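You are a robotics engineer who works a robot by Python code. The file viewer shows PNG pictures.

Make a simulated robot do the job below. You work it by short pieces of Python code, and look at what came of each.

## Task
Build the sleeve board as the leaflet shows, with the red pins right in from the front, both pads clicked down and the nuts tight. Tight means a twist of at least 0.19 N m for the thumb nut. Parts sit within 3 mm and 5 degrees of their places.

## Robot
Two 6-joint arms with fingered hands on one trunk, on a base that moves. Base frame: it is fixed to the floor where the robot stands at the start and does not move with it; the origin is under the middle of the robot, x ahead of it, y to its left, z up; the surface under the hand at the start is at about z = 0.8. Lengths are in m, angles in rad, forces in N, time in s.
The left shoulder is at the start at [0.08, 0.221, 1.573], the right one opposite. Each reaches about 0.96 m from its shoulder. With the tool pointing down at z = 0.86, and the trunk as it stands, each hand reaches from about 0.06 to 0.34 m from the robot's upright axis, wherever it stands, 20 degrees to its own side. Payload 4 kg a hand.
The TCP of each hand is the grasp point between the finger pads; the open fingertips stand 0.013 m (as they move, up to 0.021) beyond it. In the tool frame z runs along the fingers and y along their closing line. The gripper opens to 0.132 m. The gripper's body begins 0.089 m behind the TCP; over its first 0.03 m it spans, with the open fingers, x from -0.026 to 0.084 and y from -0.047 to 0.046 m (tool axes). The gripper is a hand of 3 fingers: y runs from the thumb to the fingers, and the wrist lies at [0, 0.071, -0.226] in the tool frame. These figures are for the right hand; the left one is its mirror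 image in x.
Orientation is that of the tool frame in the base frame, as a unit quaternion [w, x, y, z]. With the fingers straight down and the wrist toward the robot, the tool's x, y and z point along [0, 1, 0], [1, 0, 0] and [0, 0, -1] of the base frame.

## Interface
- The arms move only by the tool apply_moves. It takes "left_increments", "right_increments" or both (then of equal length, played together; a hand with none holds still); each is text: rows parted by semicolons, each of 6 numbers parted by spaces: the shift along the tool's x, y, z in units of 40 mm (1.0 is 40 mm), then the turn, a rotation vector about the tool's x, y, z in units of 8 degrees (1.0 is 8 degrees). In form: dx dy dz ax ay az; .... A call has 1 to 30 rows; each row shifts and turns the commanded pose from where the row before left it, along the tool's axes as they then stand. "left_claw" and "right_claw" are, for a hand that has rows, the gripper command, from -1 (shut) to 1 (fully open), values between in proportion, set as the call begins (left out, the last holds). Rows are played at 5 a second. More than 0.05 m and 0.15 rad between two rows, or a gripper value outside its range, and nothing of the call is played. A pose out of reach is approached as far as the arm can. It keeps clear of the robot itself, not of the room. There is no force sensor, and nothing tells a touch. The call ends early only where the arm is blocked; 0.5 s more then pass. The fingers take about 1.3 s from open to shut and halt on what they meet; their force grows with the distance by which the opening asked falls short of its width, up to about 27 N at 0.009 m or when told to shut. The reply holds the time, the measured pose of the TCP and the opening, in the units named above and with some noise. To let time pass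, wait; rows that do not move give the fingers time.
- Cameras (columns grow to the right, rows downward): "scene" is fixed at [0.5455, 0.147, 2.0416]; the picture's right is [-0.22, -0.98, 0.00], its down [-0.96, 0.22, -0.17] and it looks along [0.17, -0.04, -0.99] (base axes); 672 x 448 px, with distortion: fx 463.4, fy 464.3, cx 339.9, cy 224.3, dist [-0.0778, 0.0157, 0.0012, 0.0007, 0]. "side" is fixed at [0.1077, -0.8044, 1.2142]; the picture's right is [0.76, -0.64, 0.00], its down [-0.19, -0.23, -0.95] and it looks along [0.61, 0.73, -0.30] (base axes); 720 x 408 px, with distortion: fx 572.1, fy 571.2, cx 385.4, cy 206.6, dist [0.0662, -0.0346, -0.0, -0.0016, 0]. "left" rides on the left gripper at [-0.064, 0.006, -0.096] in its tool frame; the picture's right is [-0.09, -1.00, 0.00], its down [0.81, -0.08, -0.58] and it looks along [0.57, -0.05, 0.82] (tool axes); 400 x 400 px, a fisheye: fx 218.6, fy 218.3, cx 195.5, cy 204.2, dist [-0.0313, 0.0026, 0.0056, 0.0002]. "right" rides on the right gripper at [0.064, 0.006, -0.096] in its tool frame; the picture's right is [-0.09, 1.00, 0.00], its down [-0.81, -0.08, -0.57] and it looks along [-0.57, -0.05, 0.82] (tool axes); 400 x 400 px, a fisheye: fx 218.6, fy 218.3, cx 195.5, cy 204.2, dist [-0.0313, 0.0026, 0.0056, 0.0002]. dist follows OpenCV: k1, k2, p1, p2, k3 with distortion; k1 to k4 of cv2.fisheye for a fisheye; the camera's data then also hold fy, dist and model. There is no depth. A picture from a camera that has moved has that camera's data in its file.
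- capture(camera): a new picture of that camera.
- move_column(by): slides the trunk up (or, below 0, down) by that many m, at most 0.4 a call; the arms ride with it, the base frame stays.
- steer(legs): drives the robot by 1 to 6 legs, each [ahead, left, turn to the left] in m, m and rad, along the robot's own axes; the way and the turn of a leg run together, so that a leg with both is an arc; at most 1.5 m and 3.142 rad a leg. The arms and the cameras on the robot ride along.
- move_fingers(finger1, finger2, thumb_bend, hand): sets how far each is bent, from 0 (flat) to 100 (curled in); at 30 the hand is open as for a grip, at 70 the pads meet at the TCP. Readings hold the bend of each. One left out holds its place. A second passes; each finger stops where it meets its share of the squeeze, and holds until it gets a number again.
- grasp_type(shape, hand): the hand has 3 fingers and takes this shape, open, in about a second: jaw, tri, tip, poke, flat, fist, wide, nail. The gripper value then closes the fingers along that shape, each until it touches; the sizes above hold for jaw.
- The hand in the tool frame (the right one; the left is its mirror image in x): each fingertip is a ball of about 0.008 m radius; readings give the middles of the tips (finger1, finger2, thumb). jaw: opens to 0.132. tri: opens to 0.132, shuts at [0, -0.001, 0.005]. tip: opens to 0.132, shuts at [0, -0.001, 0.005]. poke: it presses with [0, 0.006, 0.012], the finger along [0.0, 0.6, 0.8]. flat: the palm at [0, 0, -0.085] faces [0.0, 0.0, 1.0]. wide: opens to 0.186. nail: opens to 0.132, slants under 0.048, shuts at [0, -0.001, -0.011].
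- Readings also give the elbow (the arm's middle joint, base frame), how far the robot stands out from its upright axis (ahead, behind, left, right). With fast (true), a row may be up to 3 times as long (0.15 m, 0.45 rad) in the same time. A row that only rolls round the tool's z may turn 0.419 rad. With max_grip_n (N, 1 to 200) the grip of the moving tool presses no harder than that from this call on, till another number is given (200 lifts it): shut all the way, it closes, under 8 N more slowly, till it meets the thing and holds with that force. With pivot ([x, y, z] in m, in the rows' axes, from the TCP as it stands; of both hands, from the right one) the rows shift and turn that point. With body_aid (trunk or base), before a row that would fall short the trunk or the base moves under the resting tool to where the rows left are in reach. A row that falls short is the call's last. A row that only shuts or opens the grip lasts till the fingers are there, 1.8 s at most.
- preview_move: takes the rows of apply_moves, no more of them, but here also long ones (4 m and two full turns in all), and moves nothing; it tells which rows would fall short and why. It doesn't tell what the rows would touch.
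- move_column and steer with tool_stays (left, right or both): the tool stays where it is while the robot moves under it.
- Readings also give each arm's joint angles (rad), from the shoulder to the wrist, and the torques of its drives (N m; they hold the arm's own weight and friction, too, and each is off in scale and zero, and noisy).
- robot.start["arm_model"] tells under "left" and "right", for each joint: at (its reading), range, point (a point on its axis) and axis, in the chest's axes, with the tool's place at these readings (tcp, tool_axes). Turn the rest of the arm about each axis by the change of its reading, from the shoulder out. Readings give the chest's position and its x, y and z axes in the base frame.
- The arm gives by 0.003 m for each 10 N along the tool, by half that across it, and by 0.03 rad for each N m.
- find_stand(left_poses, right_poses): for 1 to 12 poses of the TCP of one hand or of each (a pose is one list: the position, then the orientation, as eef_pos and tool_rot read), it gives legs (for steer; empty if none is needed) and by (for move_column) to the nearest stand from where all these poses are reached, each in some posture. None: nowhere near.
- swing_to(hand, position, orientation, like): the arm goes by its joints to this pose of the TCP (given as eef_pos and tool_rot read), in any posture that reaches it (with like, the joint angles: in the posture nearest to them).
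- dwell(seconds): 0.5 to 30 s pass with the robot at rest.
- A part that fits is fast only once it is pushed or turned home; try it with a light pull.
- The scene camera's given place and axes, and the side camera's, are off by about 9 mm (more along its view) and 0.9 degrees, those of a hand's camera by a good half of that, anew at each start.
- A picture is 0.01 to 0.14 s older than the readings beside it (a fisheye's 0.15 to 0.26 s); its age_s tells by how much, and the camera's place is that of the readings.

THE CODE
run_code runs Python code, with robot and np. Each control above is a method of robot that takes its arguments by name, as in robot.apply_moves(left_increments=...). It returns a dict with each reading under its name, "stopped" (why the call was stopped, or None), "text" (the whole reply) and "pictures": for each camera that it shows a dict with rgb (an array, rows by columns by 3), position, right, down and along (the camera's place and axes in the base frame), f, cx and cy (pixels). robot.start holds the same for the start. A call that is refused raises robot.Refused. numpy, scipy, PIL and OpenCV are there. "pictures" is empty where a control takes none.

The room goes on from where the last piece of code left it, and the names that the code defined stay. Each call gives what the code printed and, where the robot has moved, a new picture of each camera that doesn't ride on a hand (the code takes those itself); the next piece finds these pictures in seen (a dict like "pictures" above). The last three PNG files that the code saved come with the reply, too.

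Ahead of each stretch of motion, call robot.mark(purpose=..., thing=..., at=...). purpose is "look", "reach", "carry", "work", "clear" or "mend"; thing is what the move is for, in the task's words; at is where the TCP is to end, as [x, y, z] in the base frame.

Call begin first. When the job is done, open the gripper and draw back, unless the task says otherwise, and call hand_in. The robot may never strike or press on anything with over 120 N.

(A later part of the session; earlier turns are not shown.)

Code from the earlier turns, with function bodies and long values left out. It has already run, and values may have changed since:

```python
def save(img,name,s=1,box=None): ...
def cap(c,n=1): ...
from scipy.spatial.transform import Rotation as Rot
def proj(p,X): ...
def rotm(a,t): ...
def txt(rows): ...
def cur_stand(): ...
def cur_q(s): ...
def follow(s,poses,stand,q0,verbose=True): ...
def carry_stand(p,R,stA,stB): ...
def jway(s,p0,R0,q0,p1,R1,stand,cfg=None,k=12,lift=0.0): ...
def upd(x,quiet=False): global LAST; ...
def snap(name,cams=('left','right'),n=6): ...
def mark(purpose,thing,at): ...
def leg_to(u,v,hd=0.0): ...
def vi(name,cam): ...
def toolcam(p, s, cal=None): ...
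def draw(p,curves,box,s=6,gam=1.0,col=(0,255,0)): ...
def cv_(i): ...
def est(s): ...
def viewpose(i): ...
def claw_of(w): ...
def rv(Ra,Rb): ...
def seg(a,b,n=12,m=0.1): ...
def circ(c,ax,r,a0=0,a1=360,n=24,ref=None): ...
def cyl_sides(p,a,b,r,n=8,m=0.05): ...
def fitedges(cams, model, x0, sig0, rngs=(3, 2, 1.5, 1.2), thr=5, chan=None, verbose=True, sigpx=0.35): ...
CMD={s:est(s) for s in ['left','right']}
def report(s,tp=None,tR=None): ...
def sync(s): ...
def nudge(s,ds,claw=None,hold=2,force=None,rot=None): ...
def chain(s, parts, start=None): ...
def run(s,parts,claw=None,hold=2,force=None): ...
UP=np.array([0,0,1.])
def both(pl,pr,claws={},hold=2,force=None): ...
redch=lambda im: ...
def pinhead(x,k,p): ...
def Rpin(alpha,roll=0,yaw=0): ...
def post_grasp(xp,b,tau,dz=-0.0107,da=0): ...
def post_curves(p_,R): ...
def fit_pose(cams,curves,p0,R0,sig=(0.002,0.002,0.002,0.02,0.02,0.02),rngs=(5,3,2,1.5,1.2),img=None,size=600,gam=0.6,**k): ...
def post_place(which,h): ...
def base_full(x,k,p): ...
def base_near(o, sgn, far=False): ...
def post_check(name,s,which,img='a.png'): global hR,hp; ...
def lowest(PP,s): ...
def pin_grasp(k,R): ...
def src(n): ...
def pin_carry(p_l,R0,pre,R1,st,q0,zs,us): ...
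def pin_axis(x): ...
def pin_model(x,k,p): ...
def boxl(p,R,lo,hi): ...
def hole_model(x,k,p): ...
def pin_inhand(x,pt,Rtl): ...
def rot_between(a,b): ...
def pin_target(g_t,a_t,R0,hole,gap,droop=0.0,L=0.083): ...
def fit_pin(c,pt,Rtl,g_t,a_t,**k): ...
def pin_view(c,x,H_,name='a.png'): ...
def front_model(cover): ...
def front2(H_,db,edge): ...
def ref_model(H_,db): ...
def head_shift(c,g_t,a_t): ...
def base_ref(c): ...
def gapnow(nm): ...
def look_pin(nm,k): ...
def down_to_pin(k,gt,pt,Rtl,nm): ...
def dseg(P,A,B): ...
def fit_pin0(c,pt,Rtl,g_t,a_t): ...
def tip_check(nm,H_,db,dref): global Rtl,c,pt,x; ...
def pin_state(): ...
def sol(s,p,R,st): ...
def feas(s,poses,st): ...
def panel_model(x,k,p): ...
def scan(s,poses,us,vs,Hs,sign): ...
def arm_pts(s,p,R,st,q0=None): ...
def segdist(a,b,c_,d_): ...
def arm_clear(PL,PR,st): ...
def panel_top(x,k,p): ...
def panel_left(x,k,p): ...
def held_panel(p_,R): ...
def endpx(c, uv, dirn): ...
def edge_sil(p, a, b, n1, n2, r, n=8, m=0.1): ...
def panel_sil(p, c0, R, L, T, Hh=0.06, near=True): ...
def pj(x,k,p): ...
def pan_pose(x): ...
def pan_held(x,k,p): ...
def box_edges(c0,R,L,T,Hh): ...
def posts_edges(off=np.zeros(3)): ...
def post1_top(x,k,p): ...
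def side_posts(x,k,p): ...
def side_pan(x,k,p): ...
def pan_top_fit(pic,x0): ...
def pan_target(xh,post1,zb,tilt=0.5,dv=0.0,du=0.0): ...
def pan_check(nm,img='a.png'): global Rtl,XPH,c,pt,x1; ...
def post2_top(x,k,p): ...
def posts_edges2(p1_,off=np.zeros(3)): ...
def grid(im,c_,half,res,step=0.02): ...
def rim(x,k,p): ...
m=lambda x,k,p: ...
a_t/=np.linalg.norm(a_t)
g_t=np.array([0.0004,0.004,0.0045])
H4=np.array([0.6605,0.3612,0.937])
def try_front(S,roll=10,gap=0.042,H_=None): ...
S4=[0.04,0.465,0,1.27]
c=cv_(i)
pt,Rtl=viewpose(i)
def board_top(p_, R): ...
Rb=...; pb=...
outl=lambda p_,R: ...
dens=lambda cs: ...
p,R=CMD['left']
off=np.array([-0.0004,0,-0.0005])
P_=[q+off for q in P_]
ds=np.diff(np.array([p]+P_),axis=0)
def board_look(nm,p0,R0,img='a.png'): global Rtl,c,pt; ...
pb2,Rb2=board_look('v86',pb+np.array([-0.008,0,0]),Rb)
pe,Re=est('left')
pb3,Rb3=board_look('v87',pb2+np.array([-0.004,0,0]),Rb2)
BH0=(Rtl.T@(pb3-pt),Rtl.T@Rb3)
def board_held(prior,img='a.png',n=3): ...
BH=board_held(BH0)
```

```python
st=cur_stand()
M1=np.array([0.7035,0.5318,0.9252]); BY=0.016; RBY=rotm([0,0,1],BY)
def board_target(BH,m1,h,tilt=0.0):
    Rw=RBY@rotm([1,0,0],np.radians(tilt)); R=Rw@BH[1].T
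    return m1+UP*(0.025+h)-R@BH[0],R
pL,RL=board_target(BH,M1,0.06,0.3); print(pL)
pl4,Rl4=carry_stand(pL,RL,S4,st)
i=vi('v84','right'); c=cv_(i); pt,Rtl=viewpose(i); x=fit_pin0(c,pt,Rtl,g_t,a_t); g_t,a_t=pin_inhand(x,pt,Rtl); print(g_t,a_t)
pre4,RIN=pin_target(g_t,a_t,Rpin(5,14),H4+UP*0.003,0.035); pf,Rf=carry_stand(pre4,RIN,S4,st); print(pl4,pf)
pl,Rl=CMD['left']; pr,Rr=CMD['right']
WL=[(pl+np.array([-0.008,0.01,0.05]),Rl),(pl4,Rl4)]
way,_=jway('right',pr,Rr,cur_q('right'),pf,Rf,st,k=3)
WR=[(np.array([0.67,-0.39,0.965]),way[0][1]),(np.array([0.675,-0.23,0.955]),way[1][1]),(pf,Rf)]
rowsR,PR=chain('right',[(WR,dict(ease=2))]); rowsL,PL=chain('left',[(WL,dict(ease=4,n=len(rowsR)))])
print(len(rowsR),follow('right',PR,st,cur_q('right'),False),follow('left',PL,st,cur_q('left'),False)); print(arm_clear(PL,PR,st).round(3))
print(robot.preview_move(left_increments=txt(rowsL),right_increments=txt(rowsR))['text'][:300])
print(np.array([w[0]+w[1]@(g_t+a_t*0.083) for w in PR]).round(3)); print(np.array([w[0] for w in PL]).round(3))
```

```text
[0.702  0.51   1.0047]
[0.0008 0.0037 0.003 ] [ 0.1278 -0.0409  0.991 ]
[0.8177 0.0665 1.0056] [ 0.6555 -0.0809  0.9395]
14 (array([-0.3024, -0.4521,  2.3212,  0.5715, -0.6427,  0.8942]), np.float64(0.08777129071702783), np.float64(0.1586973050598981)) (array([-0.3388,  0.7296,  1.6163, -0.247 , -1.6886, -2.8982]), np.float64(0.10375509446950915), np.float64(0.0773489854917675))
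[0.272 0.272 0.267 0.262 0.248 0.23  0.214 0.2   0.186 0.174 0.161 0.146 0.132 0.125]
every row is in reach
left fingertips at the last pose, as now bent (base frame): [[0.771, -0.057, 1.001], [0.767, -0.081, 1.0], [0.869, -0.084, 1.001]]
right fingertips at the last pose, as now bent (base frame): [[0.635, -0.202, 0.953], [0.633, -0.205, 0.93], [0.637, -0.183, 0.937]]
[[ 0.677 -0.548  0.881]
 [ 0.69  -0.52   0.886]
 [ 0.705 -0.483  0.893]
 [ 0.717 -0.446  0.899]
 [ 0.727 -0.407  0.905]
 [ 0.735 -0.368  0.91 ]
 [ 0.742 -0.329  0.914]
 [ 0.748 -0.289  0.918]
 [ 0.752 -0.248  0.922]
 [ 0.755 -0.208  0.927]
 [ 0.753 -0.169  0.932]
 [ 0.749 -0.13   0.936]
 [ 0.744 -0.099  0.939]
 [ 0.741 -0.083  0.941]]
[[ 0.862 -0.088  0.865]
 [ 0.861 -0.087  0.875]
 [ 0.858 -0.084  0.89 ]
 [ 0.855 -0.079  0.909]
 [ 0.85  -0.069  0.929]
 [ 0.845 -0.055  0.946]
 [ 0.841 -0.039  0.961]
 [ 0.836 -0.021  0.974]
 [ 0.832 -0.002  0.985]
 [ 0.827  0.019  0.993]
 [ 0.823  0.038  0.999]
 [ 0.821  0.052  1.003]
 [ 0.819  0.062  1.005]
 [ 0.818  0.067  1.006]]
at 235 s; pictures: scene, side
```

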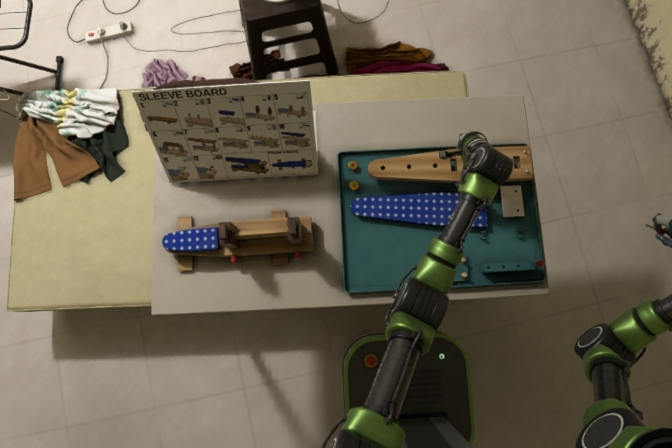

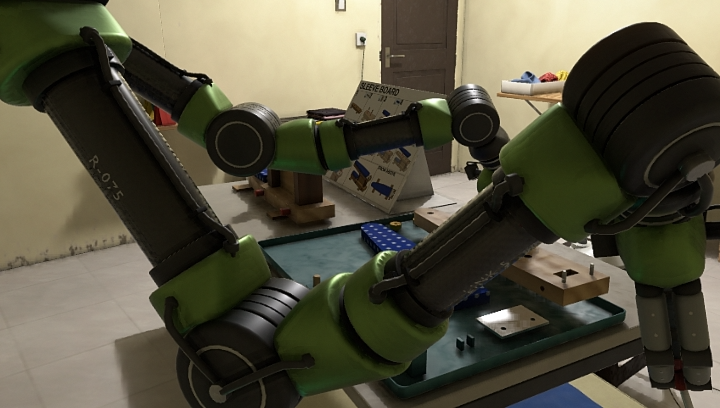

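```python
both([(WL,dict(ease=4,n=len(rowsR)))],[(WR,dict(ease=2))],hold=0)
BH=board_held(BH)
tilt=np.degrees(Rot.from_matrix(BH0[1].T@BH[1]).as_rotvec())[0]
if abs(tilt)<3:
    r=upd(robot.steer(legs=[leg_to(S4[0]-0.006,S4[1])])); print(r['stopped'])
    sync('left'); sync('right'); st=cur_stand(); print(st); report('left'); report('right')
    BH=board_held(BH,None)
    snap('v88',('left','right'),n=10)
    save(np.hstack([draw(cv_(vi('v88','left')),[],(0,0,400,400),2,0.8),draw(cv_(vi('v88','right')),[],(0,0,400,400),2,0.8)]),'a.png')
```

```text
left t 238.0 p [0.8178 0.0666 1.0048] err mm [ 0.1  0.1 -0.9] deg [ 0.12 -0.06 -0.01] | vs cmd [ 0.1  0.1 -0.9] [ 0.12 -0.06 -0.01] w 0.0839 tips [[-0.0121, 0.0487, 0.0045], [0.0121, 0.0488, 0.0052], [0.0, -0.0526, 0.0036]] q [-0.34  0.73  1.63 -0.25 -1.7  -2.9 ] tq [-0.55 27.97  8.22 -0.28  1.   -0.2 ]
right t 238.0 p [ 0.6554 -0.0792  0.9407] err mm [-0.1  1.7  1.2] deg [0.13 0.3  0.01] | vs cmd [-0.1  1.7  1.2] [0.13 0.3  0.01] w 0.0074 tips [[0.0119, 0.0101, 0.004], [-0.0125, 0.0082, 0.0055], [-0.0005, -0.0117, 0.0037]] q [-0.31 -0.46  2.34  0.56 -0.65  0.91] tq [ 0.42  4.53  7.09  0.62  0.92 -0.28]
in tool [-0.022  -0.002  -0.0042] turn vs grip deg [-2.67 -0.58  0.03] grip pt shift [0.09 0.12 0.39]
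None
sync left [-121.2  456.6   -1.1] [ 0.07 -0.01  0.31]
sync right [-120.5  456.2    2. ] [0.11 0.23 0.41]
[np.float64(0.0344061643684992), np.float64(0.4751938297720708), np.float64(0.007532925199432938), np.float64(1.2703)]
left t 241.3 p [0.6964 0.5236 1.0052]  | vs cmd [-0.1  0.5  0.6] [-0.05  0.05  0.06] w 0.0839 tips [[-0.0121, 0.0487, 0.0045], [0.0121, 0.0488, 0.0052], [0.0, -0.0526, 0.0036]] q [-0.34  0.73  1.63 -0.25 -1.7  -2.9 ] tq [-0.48 27.43  7.95 -0.09  0.89 -0.13]
right t 241.3 p [0.536  0.376  0.9413]  | vs cmd [ 1.   0.7 -0.2] [-0.    0.08  0.01] w 0.0076 tips [[0.0119, 0.0101, 0.004], [-0.0125, 0.0082, 0.0055], [-0.0005, -0.0117, 0.0037]] q [-0.31 -0.46  2.34  0.56 -0.65  0.91] tq [-0.25  4.58  6.87  0.5   0.94 -0.2 ]
in tool [-0.0219 -0.0021 -0.0041] turn vs grip deg [-2.61 -0.62  0.06] grip pt shift [0.14 0.07 0.48]
at 241 s; pictures: scene, side, a.png
```

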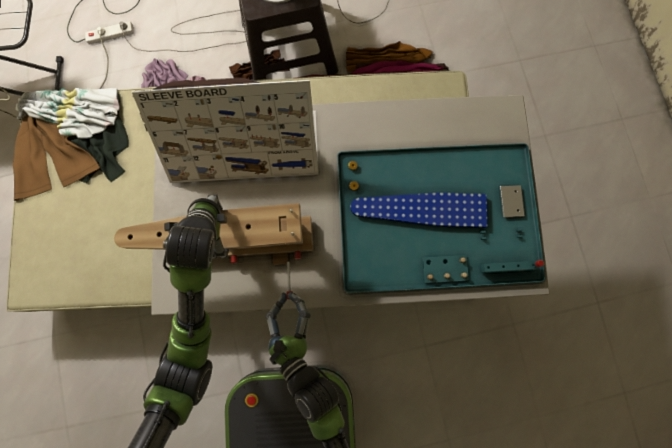

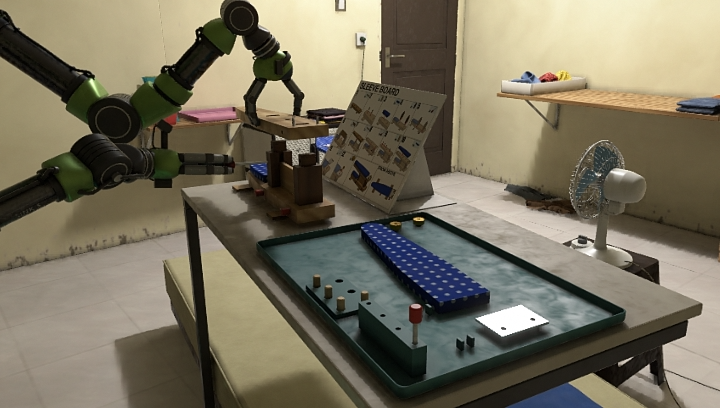

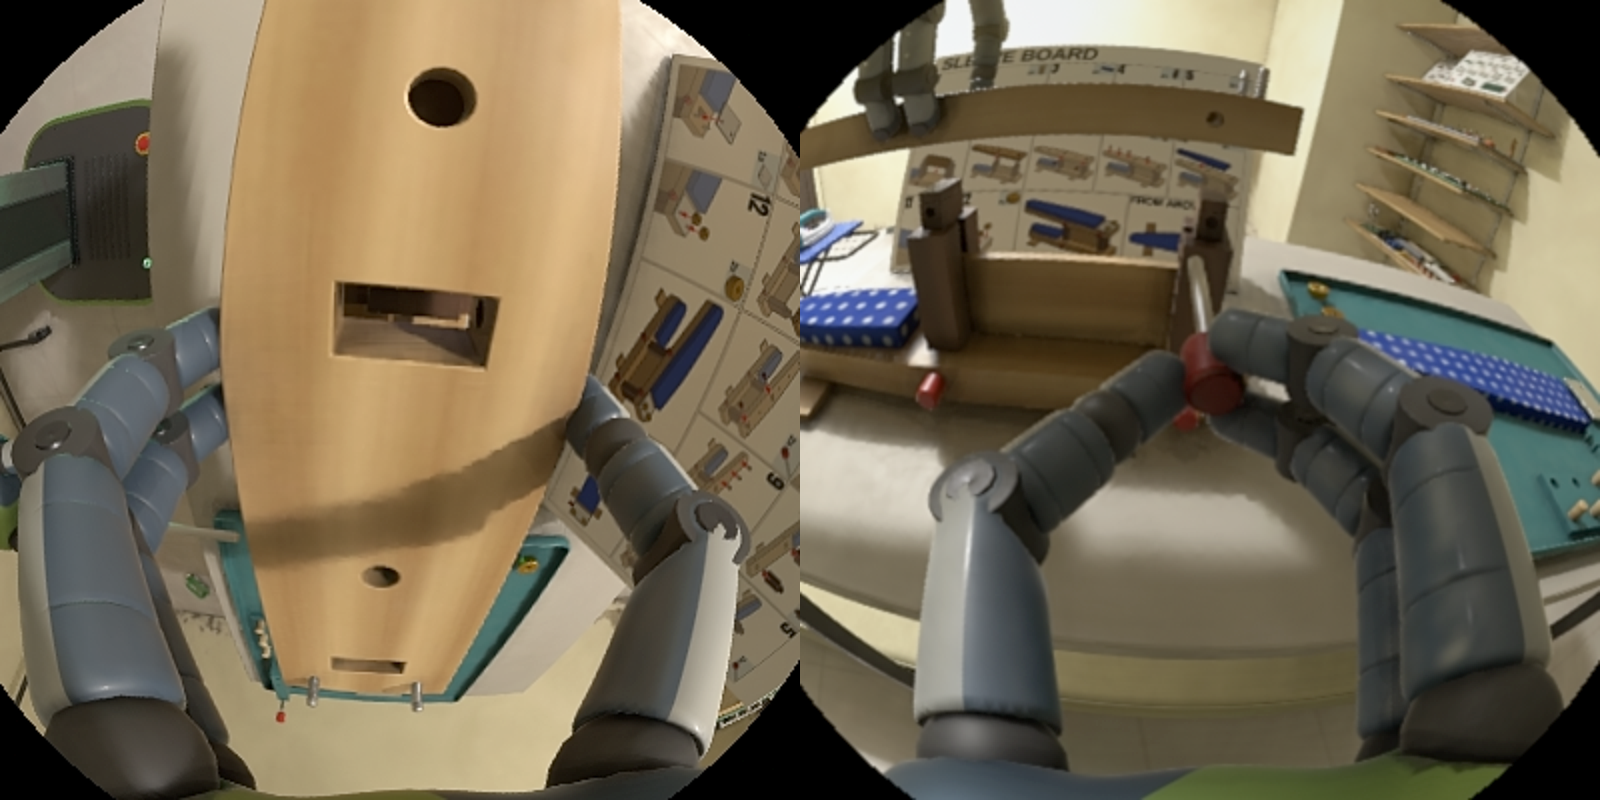

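```python
def post_front(q,Rq,p,hole=True,tenon=True,zlo=-0.06):
    f=lambda a,b,z:q+Rq@np.array([a,b,z]); X,Y,Z=Rq.T; d=Rq.T@(p['position']-q); cs=[]
    if d[1]<-0.03: cs+=[seg(f(-0.028,0.014,-0.003),f(-0.028,0.014,-0.035),10,0),seg(f(-0.028,-0.014,-0.003),f(-0.028,-0.014,zlo),12,0)]
    else: cs+=[seg(f(-0.028,-0.014,-0.003),f(-0.028,-0.014,-0.03),10,0)]
    if tenon:
        cs+=[seg(f(-0.017,0.008,0.003),f(-0.017,0.008,0.018),8,0),seg(f(-0.017,-0.008,0.003),f(-0.017,-0.008,0.018),8,0)]
        if hole: cs+=[circ(f(-0.017,0,0.012),X,0.0035,0,345,16)]
    return cs
def board_front(p_,R,p):
    f=lambda a,b,z=0:p_+R@np.array([a,b,z]); X=R[:,0]
    return [seg(f(-0.045,-0.205,-0.025),f(-0.045,-0.05,-0.025),30,0),seg(f(-0.045,-0.21,-0.003),f(-0.045,-0.21,-0.022),10,0),circ(f(-0.045,-0.17,-0.013),X,0.0035,0,345,16)]
i=vi('v88','right'); cr=cv_(i); ptl,Rl_=viewpose(vi('v88','left')); Bw=(ptl+Rl_@BH[0],Rl_@BH[1]); print('board by left arm',Bw[0],np.degrees(Rot.from_matrix(Bw[1]).as_rotvec()))
def posts_m(x,k,p): 
    R=rotm([0,0,1],x[3]); return post_front(x[:3],R,p)+post_front(x[:3]+R@np.array([0,-x[4],0]),R,p)
xq=fitedges([cr],posts_m,np.r_[M1,BY,0.1708],[0.002,0.002,0.002,0.003,0.0005],rngs=(3,2,1.5,1.2),thr=3)
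pbf,Rbf=fit_pose([cr],lambda p_,R:board_front(p_,R,cr),Bw[0],Bw[1],sig=(0.002,0.002,0.002,0.01,0.005,0.005),rngs=(3,2,1.5,1.2),thr=3); print(pbf,np.degrees(Rot.from_matrix(Rbf).as_rotvec()))
cs=posts_m(xq,0,cr)+board_front(pbf,Rbf,cr)
save(np.vstack([draw(cr,[],(20,20,270,150),7,0.7),draw(cr,cs,(20,20,270,150),7,0.7)]),'a.png')
```

```text
board by left arm [0.6977 0.5451 1.0089] [-1.2579 -0.4653  1.3819]
fit [0.7062 0.5338 0.9244 0.0169 0.1709] sd*1e3 [0.58 0.35 0.23 2.49 0.42] n 94 / 96 med 0.12
fit [ 0.0024 -0.0003 -0.0007 -0.0001 -0.0002  0.0044] sd*1e3 [1.16 0.27 0.32 1.51 4.95 4.41] n 55 / 56 med 0.13
[0.7002 0.5449 1.0083] [-1.2651 -0.4754  1.6317]
at 241 s; pictures: a.png
```

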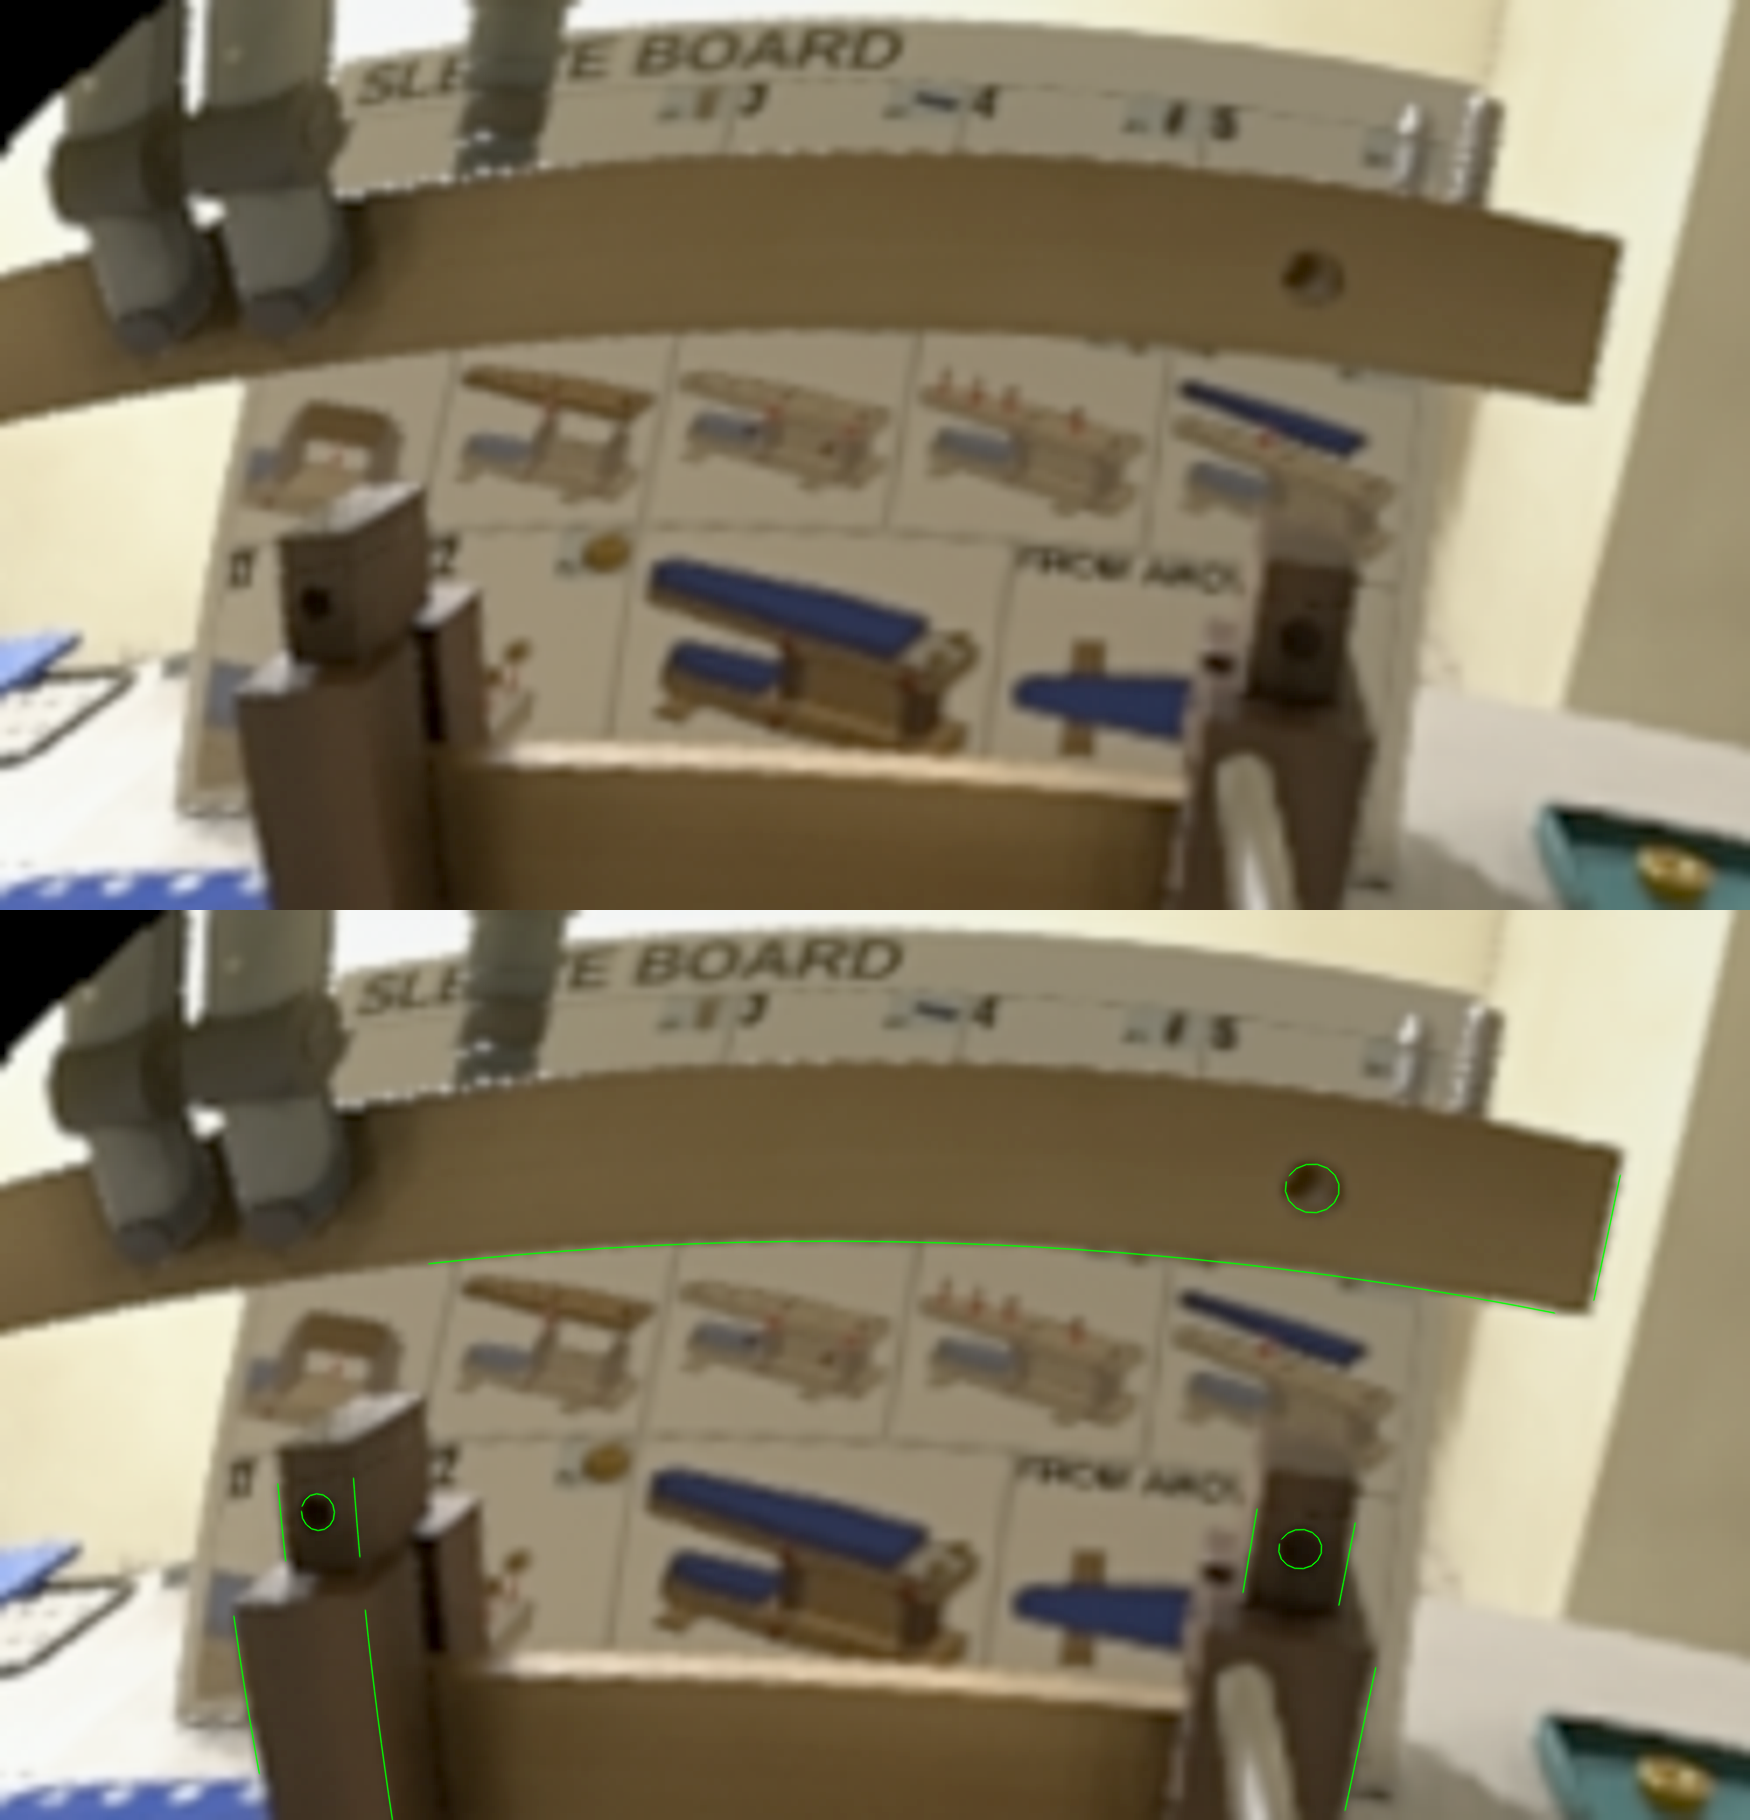

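```python
pe,Re=est('left'); pc,Rc=CMD['left']
m1L=np.r_[Bw[0][:2]+np.array([0.0057,-0.0115]),0.9248]
p1,R1=board_target(BH,m1L,0.025+0.003,-0.8)
tgt=p1+(pe-ptl)*0.5+(pc-pe)*0.3; Rg_=R1@Rl_.T@Rc; print(tgt,rv(Rg_,Rc))
run('left',[([(tgt+UP*0.008,Rg_),(tgt,Rg_)],dict(n=5,ease=1.5))],hold=3)
def tenon_thru(x,k,p):
    R=rotm([0,0,1],0.022); f=lambda a,b,z:x[:3]+R@np.array([a,b,z])
    return [seg(f(s_*0.0165,-0.0072,0.025),f(s_*0.0165,-0.002,0.025),6,0) for s_ in(-1,1)]+[seg(f(-0.015,-0.0075,0.025),f(0.015,-0.0075,0.025),20,0)]
def mortise_bottom(p_,R,o=0):
    f=lambda a,b:p_+R@np.array([a,b+o,-0.025]); A,B=0.0177,0.00855; return [np.array([f(-A,-B),f(-A,B),f(A,B),f(A,-B),f(-A,-B)])]
def board_check(nm):
    global BH,cl_,cr,ptl,Rl_,Bw,xq,pbf,Rbf
    snap(nm,('left','right'),n=10); il=vi(nm,'left'); cl_=cv_(il); cr=cv_(vi(nm,'right')); ptl,Rl_=viewpose(il)
    BH=board_held(BH,None,6); Bw=(ptl+Rl_@BH[0],Rl_@BH[1]); print('board by left arm',Bw[0].round(4),np.degrees(Rot.from_matrix(Bw[1]).as_rotvec()).round(2))
board_check('v89')
xt=np.r_[m1L]
cs=tenon_thru(xt,0,cl_)+mortise_bottom(*Bw)
A=np.hstack([draw(cl_,[],(160,130,260,195),9,0.6),draw(cl_,cs,(160,130,260,195),9,0.6)])
B=draw(cr,posts_m(xq,0,cr)+board_front(Bw[0]+np.array([0.0025,0,-0.0006]),Bw[1],cr),(20,50,277,150),7,0.7)
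save(np.vstack([A[:,:1799],B]),'a.png')
```

```text
[0.7019 0.5118 0.9733] [ 0.4543  0.4593 -0.4683]
left t 243.1 p [0.7027 0.5116 0.9744] err mm [ 0.8 -0.2  1.1] deg [-0.11  0.02  0.03] | vs cmd [ 0.8 -0.2  1.1] [-0.11  0.02  0.03] w 0.0839 tips [[-0.0121, 0.0487, 0.0045], [0.0121, 0.0488, 0.0052], [0.0, -0.0526, 0.0036]] q [-0.36  0.7   1.57 -0.26 -1.63 -2.88] tq [-0.56 26.7   9.32 -0.3   0.8  -0.16]
in tool [-0.022  -0.0021 -0.004 ] turn vs grip deg [-2.9  -0.56  0.08] grip pt shift [0.16 0.09 0.54]
board by left arm [0.704  0.5331 0.9793] [-1.2   0.06  0.98]
at 243 s; pictures: scene, side, a.png
```

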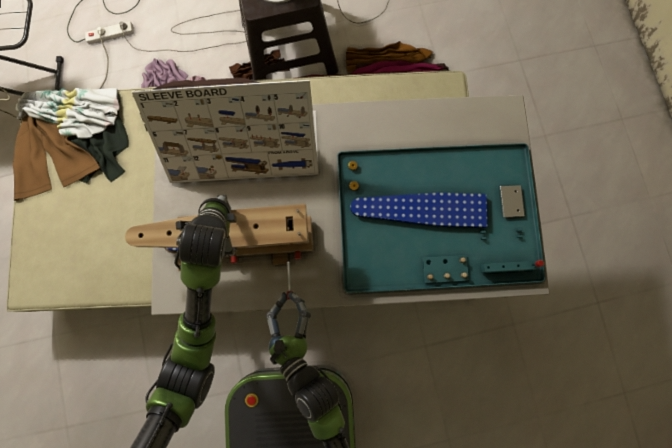

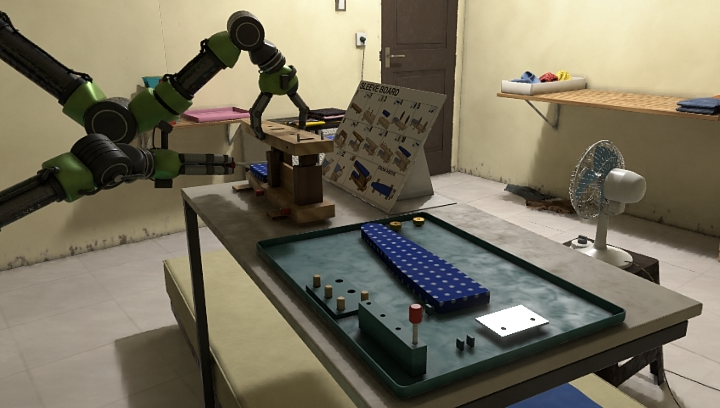

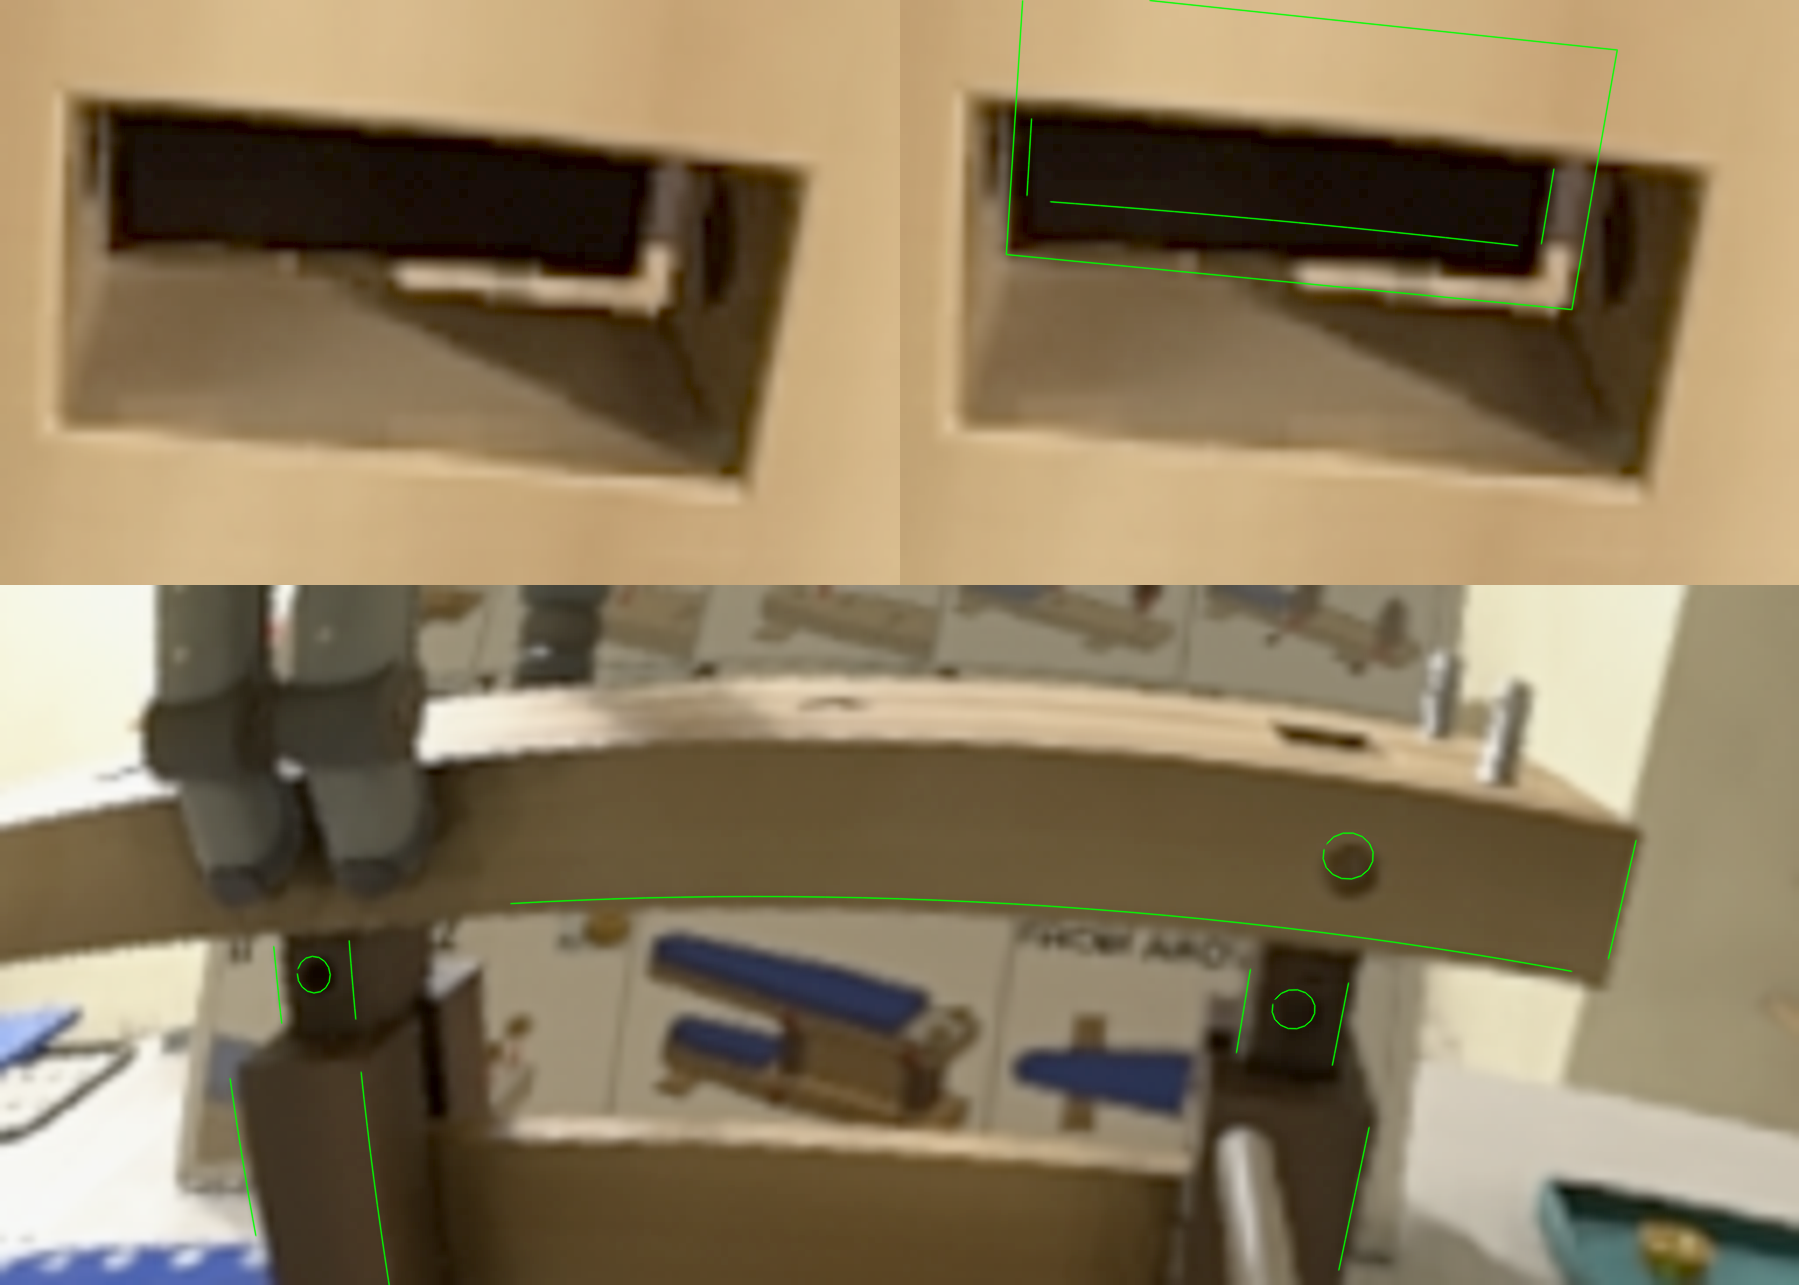

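```python
def tenon_thru(x,k,p):
    R=rotm([0,0,1],0.022); f=lambda a,b,z:x[:3]+R@np.array([a,b,z])
    return [seg(f(0.0165,-0.007,0.025),f(0.0165,-0.002,0.025),8,0),seg(f(0.009,-0.0075,0.025),f(0.0155,-0.0075,0.025),10,0),seg(f(0.001,-0.0075,0.025),f(0.004,-0.0075,0.025),4,0)]
def board_front2(p_,R,p):
    f=lambda a,b,z=0:p_+R@np.array([a,b,z])
    return board_front(p_,R,p)+[seg(f(-0.045,-0.205,0),f(-0.045,-0.05,0),30,0),seg(f(0.045,-0.18,0),f(0.045,-0.06,0),20,0)]
def rel_fit(show=True):
    global xq,pbf,Rbf
    xq=fitedges([cr],posts_m,np.r_[xq[:3],BY,0.1708],[0.002,0.002,0.002,0.002,0.0004],rngs=(3,2,1.5,1.2),thr=3)
    pbf,Rbf=fit_pose([cr],lambda p_,R:board_front2(p_,R,cr),Bw[0]+np.r_[xq[:3]-m1L],Bw[1],sig=(0.002,0.002,0.002,0.005,0.002,0.002),rngs=(3,2,1.5,1.2),thr=3)
    Rq=rotm([0,0,1],xq[3])
    for o,oo in((0,0),(-0.17,-xq[4])): print('mortise bottom - tenon top',((pbf+Rbf@np.array([0,o,-0.025])-(xq[:3]+Rq@np.array([0,oo,0.025])))*1000).round(2))
    return pbf[2]-0.025-(xq[2]+0.025)
dz=rel_fit()
xt=fitedges([cl_],tenon_thru,np.r_[m1L[0],m1L[1]-0.002,Bw[0][2]-0.05-dz],[0.002,0.002,1e-5],rngs=(2,1.5,1.2),thr=3)
print('left cam: mortise bottom - tenon top',((Bw[0]+Bw[1]@np.array([0,0,-0.025])-xt-UP*0.025)*1000).round(2))
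snap('v89f',('side','scene'),n=24); cd_=cv_(vi('v89f','side')); cs_=cv_(vi('v89f','scene'))
def side_p2(x,k,p):
    q=xq[:3]+rotm([0,0,1],xq[3])@np.array([0,-xq[4],0])+np.array([x[0],0,x[1]]); f=lambda a,b,z:q+RBY@np.array([a,b,z]); X,Y,Z=RBY.T
    return [edge_sil(p,f(0.028,-0.014,-0.05),f(0.028,-0.014,-0.003),X,-Y,0.001,14,0),edge_sil(p,f(0.017,-0.008,0.003),f(0.017,-0.008,0.018),X,-Y,0.001,6,0),edge_sil(p,f(-0.017,0.008,0.003),f(-0.017,0.008,0.018),-X,Y,0.001,6,0)]
def side_b(x,k,p):
    f=lambda a,b,z:pbf+np.array([x[0],0,x[1]])+Rbf@np.array([a,b,z]); X,Y,Z=Rbf.T
    return [edge_sil(p,f(0.045,-0.21,-0.023),f(0.045,-0.21,-0.002),X,-Y,0.001,10,0),seg(f(-0.045,-0.21,-0.023),f(-0.045,-0.21,-0.002),10,0),seg(f(-0.04,-0.21,0),f(0.04,-0.21,0),20,0)]+cyl_sides(p,f(-0.027,-0.19,0.003),f(-0.027,-0.19,0.015),0.003,5)+cyl_sides(p,f(0.027,-0.19,0.003),f(0.027,-0.19,0.015),0.003,5)
xa=fitedges([cd_],side_p2,[0,0],[0.003,1e-4],rngs=(2,1.5,1.2),thr=3); xb_=fitedges([cd_],side_b,[0,0],[0.003,0.003],rngs=(2,1.5,1.2),thr=3)
uv=proj(cd_,np.array([[0.705,0.35,0.95]]))[0]; box=(int(uv[0])-30,int(uv[1])-25,int(uv[0])+30,int(uv[1])+25)
A=np.hstack([draw(cd_,[],box,15,0.7),draw(cd_,side_p2(xa,0,cd_)+side_b(xb_,0,cd_),box,15,0.7)])
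B=np.hstack([draw(cl_,[],(160,130,260,195),9,0.35),draw(cl_,tenon_thru(xt,0,cl_)+mortise_bottom(*Bw),(160,130,260,195),9,0.35)])
save(np.vstack([A,B]),'a.png'); save(draw(cr,posts_m(xq,0,cr)+board_front2(pbf,Rbf,cr),(20,50,277,150),7,0.7),'b.png')
```

```text
fit [0.7062 0.5325 0.924  0.0158 0.1711] sd*1e3 [0.49 0.3  0.22 1.89 0.36] n 90 / 96 med 0.12
fit [-0.0035  0.0013 -0.0007  0.0006  0.0001  0.0004] sd*1e3 [0.66 0.2  0.18 1.08 1.23 1.93] n 106 / 106 med 0.16
mortise bottom - tenon top [-2.99  0.26  3.83]
mortise bottom - tenon top [-2.71  1.38  7.28]
fit [0.7038 0.5312 0.9255] sd*1e3 [0.08 0.07 0.01] n 22 / 22 med 0.12
left cam: mortise bottom - tenon top [0.22 1.39 3.83]
fit [-0.0033  0.    ] sd*1e3 [0.17 0.1 ] n 26 / 26 med 0.13
fit [0.0013 0.0015] sd*1e3 [0.16 0.18] n 60 / 60 med 0.27
at 243 s; pictures: a.png, b.png
```

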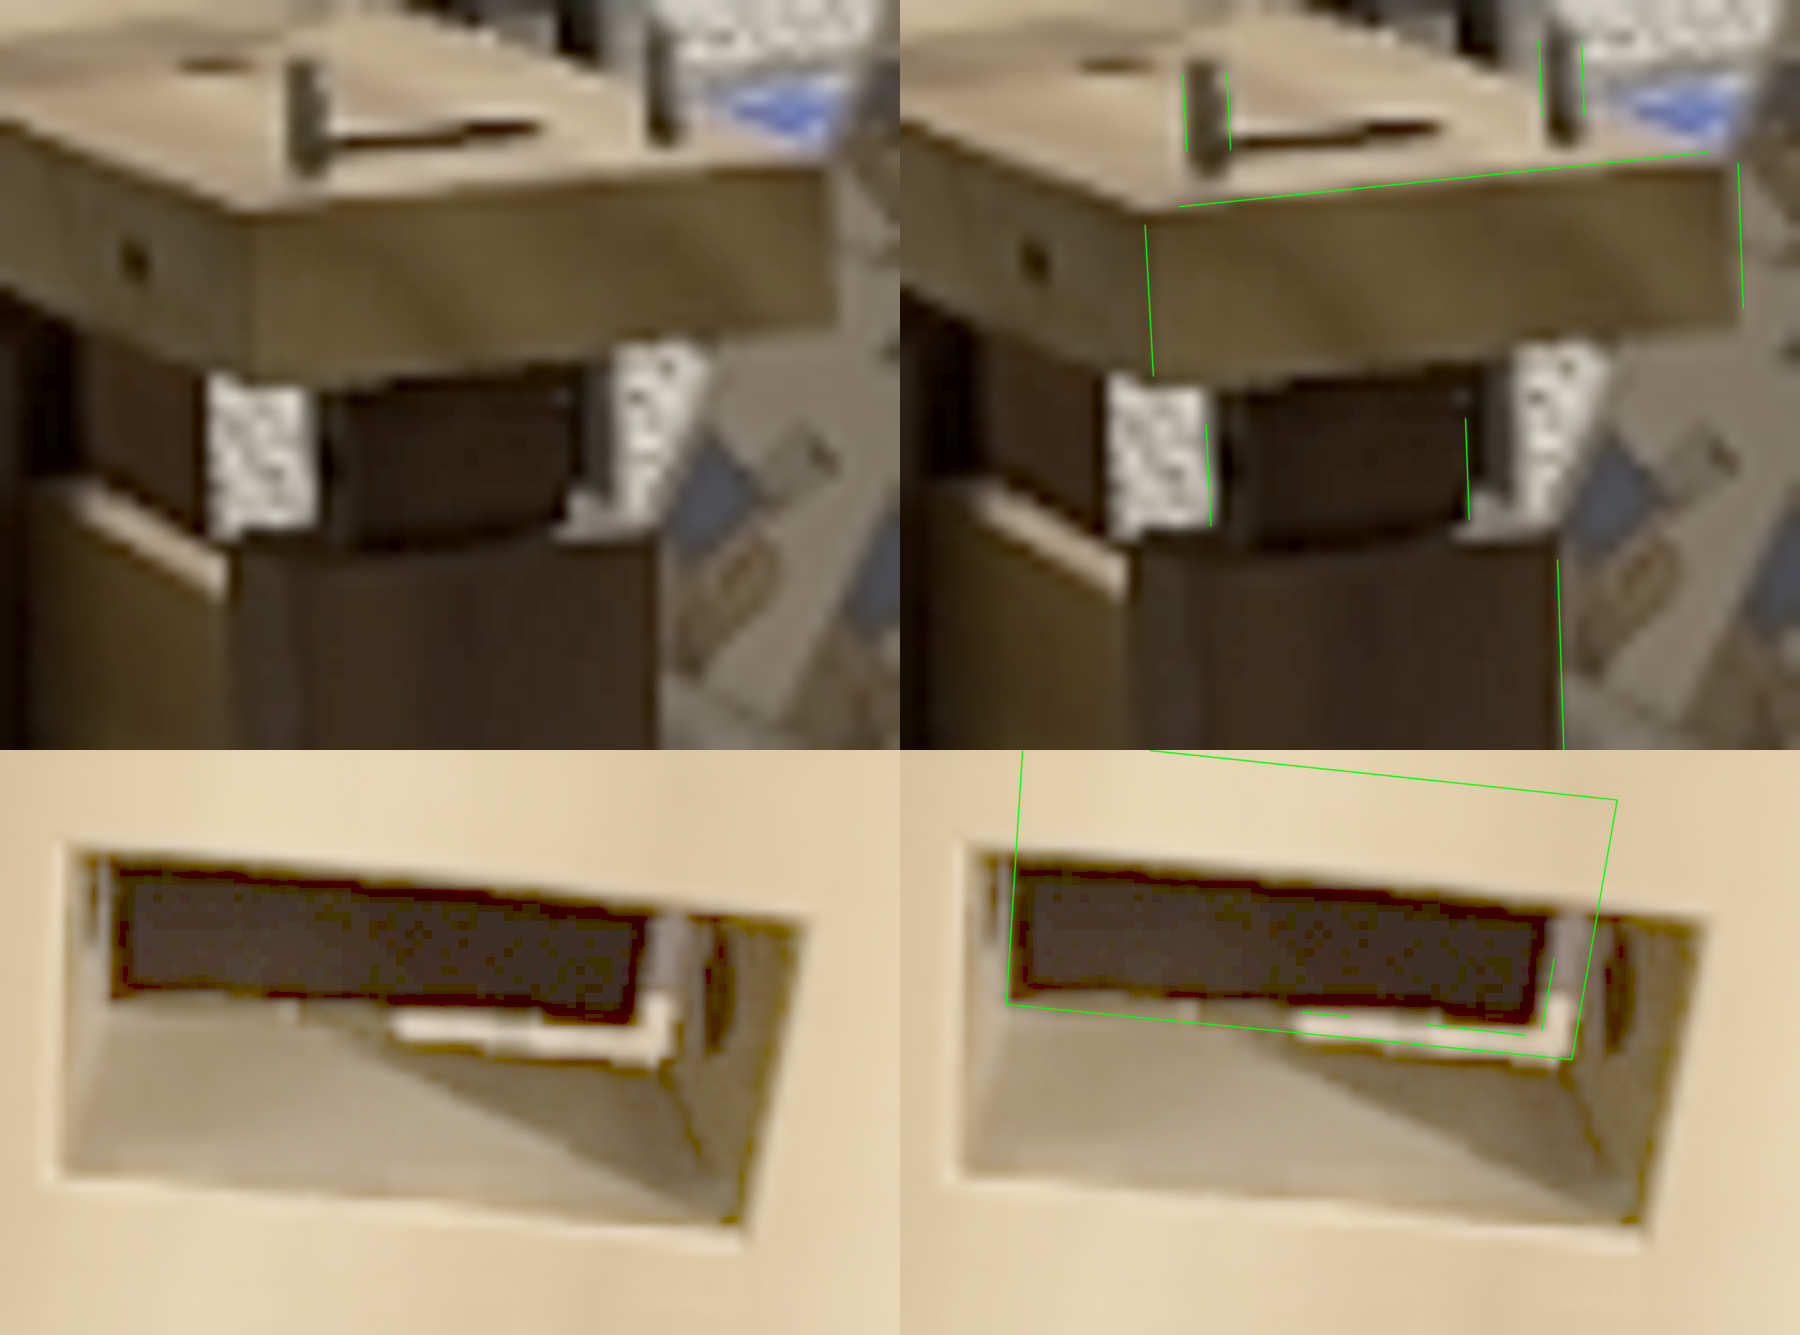

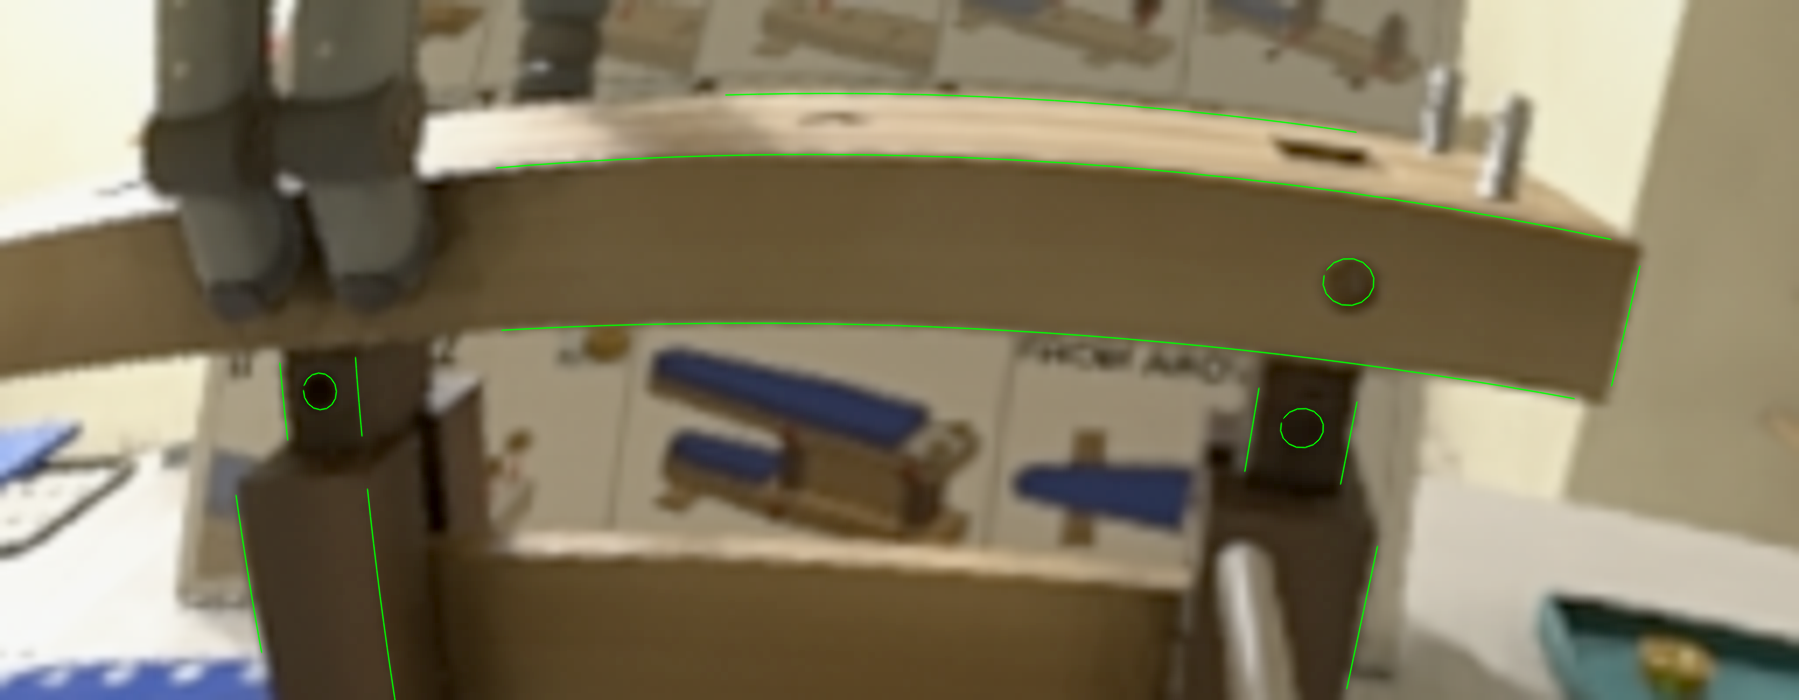

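```python
def side_base(x,k,p):
    q=xq[:3]+np.array([x[0],0,x[1]-0.085]); f=lambda a,b,z:q+RBY@np.array([a,b,z]); X,Y,Z=RBY.T
    return [edge_sil(p,f(0.045,-0.2105,-0.027),f(0.045,-0.2105,-0.002),X,-Y,0.001,10,0),seg(f(-0.045,-0.2105,-0.027),f(-0.045,-0.2105,-0.002),10,0),seg(f(-0.04,-0.2105,0),f(0.04,-0.2105,0),20,0)]
xc=fitedges([cd_],side_base,[-0.002,0],[0.003,0.003],rngs=(2,1.5,1.2),thr=3)
def side_p2b(x,k,p):
    q=xq[:3]+RBY@np.array([0,-xq[4],0])+np.array([x[0],0,0]); f=lambda a,b,z:q+RBY@np.array([a,b,z]); X,Y,Z=RBY.T
    return [edge_sil(p,f(0.028,-0.014,-0.08),f(0.028,-0.014,-0.003),X,-Y,0.001,20,0),edge_sil(p,f(-0.028,0.014,-0.08),f(-0.028,0.014,-0.03),-X,Y,0.001,20,0)]
xd=fitedges([cd_],side_p2b,[-0.002],[0.003],rngs=(2,1.5,1.2),thr=3)
def side_b2(x,k,p): return side_b(x,k,p)[:3]
xe=fitedges([cd_],side_b2,[0,0],[0.003,0.003],rngs=(2,1.5,1.2),thr=3)
uv=proj(cd_,np.array([[0.705,0.35,0.89]]))[0]; box=(int(uv[0])-35,int(uv[1])-45,int(uv[0])+35,int(uv[1])+45)
save(np.hstack([draw(cd_,[],box,12,0.6),draw(cd_,side_p2b(xd,0,cd_)+side_b2(xe,0,cd_)+side_base(xc,0,cd_),box,12,0.6)]),'a.png')
# both posts in the left camera's pictures from the panel's descent
ims=[]
for nm in('v77','v78'):
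    cc=cv_(vi(nm,'left'))
    def pp(x,k,p):
        cs=post1_top(np.r_[x[:4],0.016,0],k,p)[:7]; R=rotm([0,0,1],0.016); f=lambda a,b,z:x[:3]+np.array([x[4],-x[5],0])+R@np.array([a,b,z])
        return cs+[seg(f(s_*0.0165,-0.006,0.025),f(s_*0.0165,0.007,0.025),8,0) for s_ in(-1,1)]+[seg(f(s_*0.028,-0.013,0),f(s_*0.028,0.012,0),8,0) for s_ in(-1,1)]+[seg(f(s_*0.0165,-0.0075,0.025),f(s_*0.009,-0.0075,0.025),5,0) for s_ in(-1,1)]
    y=fitedges([cc],pp,[0.703,0.5325,0.924,0.02,0.0027,0.171],[0.002,0.002,0.001,0.01,0.002,0.0005],rngs=(4,2,1.5,1.2),thr=3)
    ims.append(draw(cc,pp(y,0,cc)[7:],(155,215,235,295),10,0.6))
save(np.hstack(ims),'b.png')
```

```text
fit [-0.0037  0.0017] sd*1e3 [0.19 0.2 ] n 40 / 40 med 0.12
fit [-0.0033] sd*1e3 [0.14] n 40 / 40 med 0.11
fit [0.0017 0.0015] sd*1e3 [0.23 0.18] n 40 / 40 med 0.29
fit [0.7043 0.532  0.9239 0.023  0.002  0.1714] sd*1e3 [0.04 0.08 0.17 4.34 0.08 0.28] n 106 / 109 med 0.19
fit [0.7019 0.5333 0.9228 0.0209 0.0022 0.1714] sd*1e3 [0.04 0.08 0.16 4.36 0.08 0.28] n 105 / 109 med 0.23
at 243 s; pictures: a.png, b.png
```

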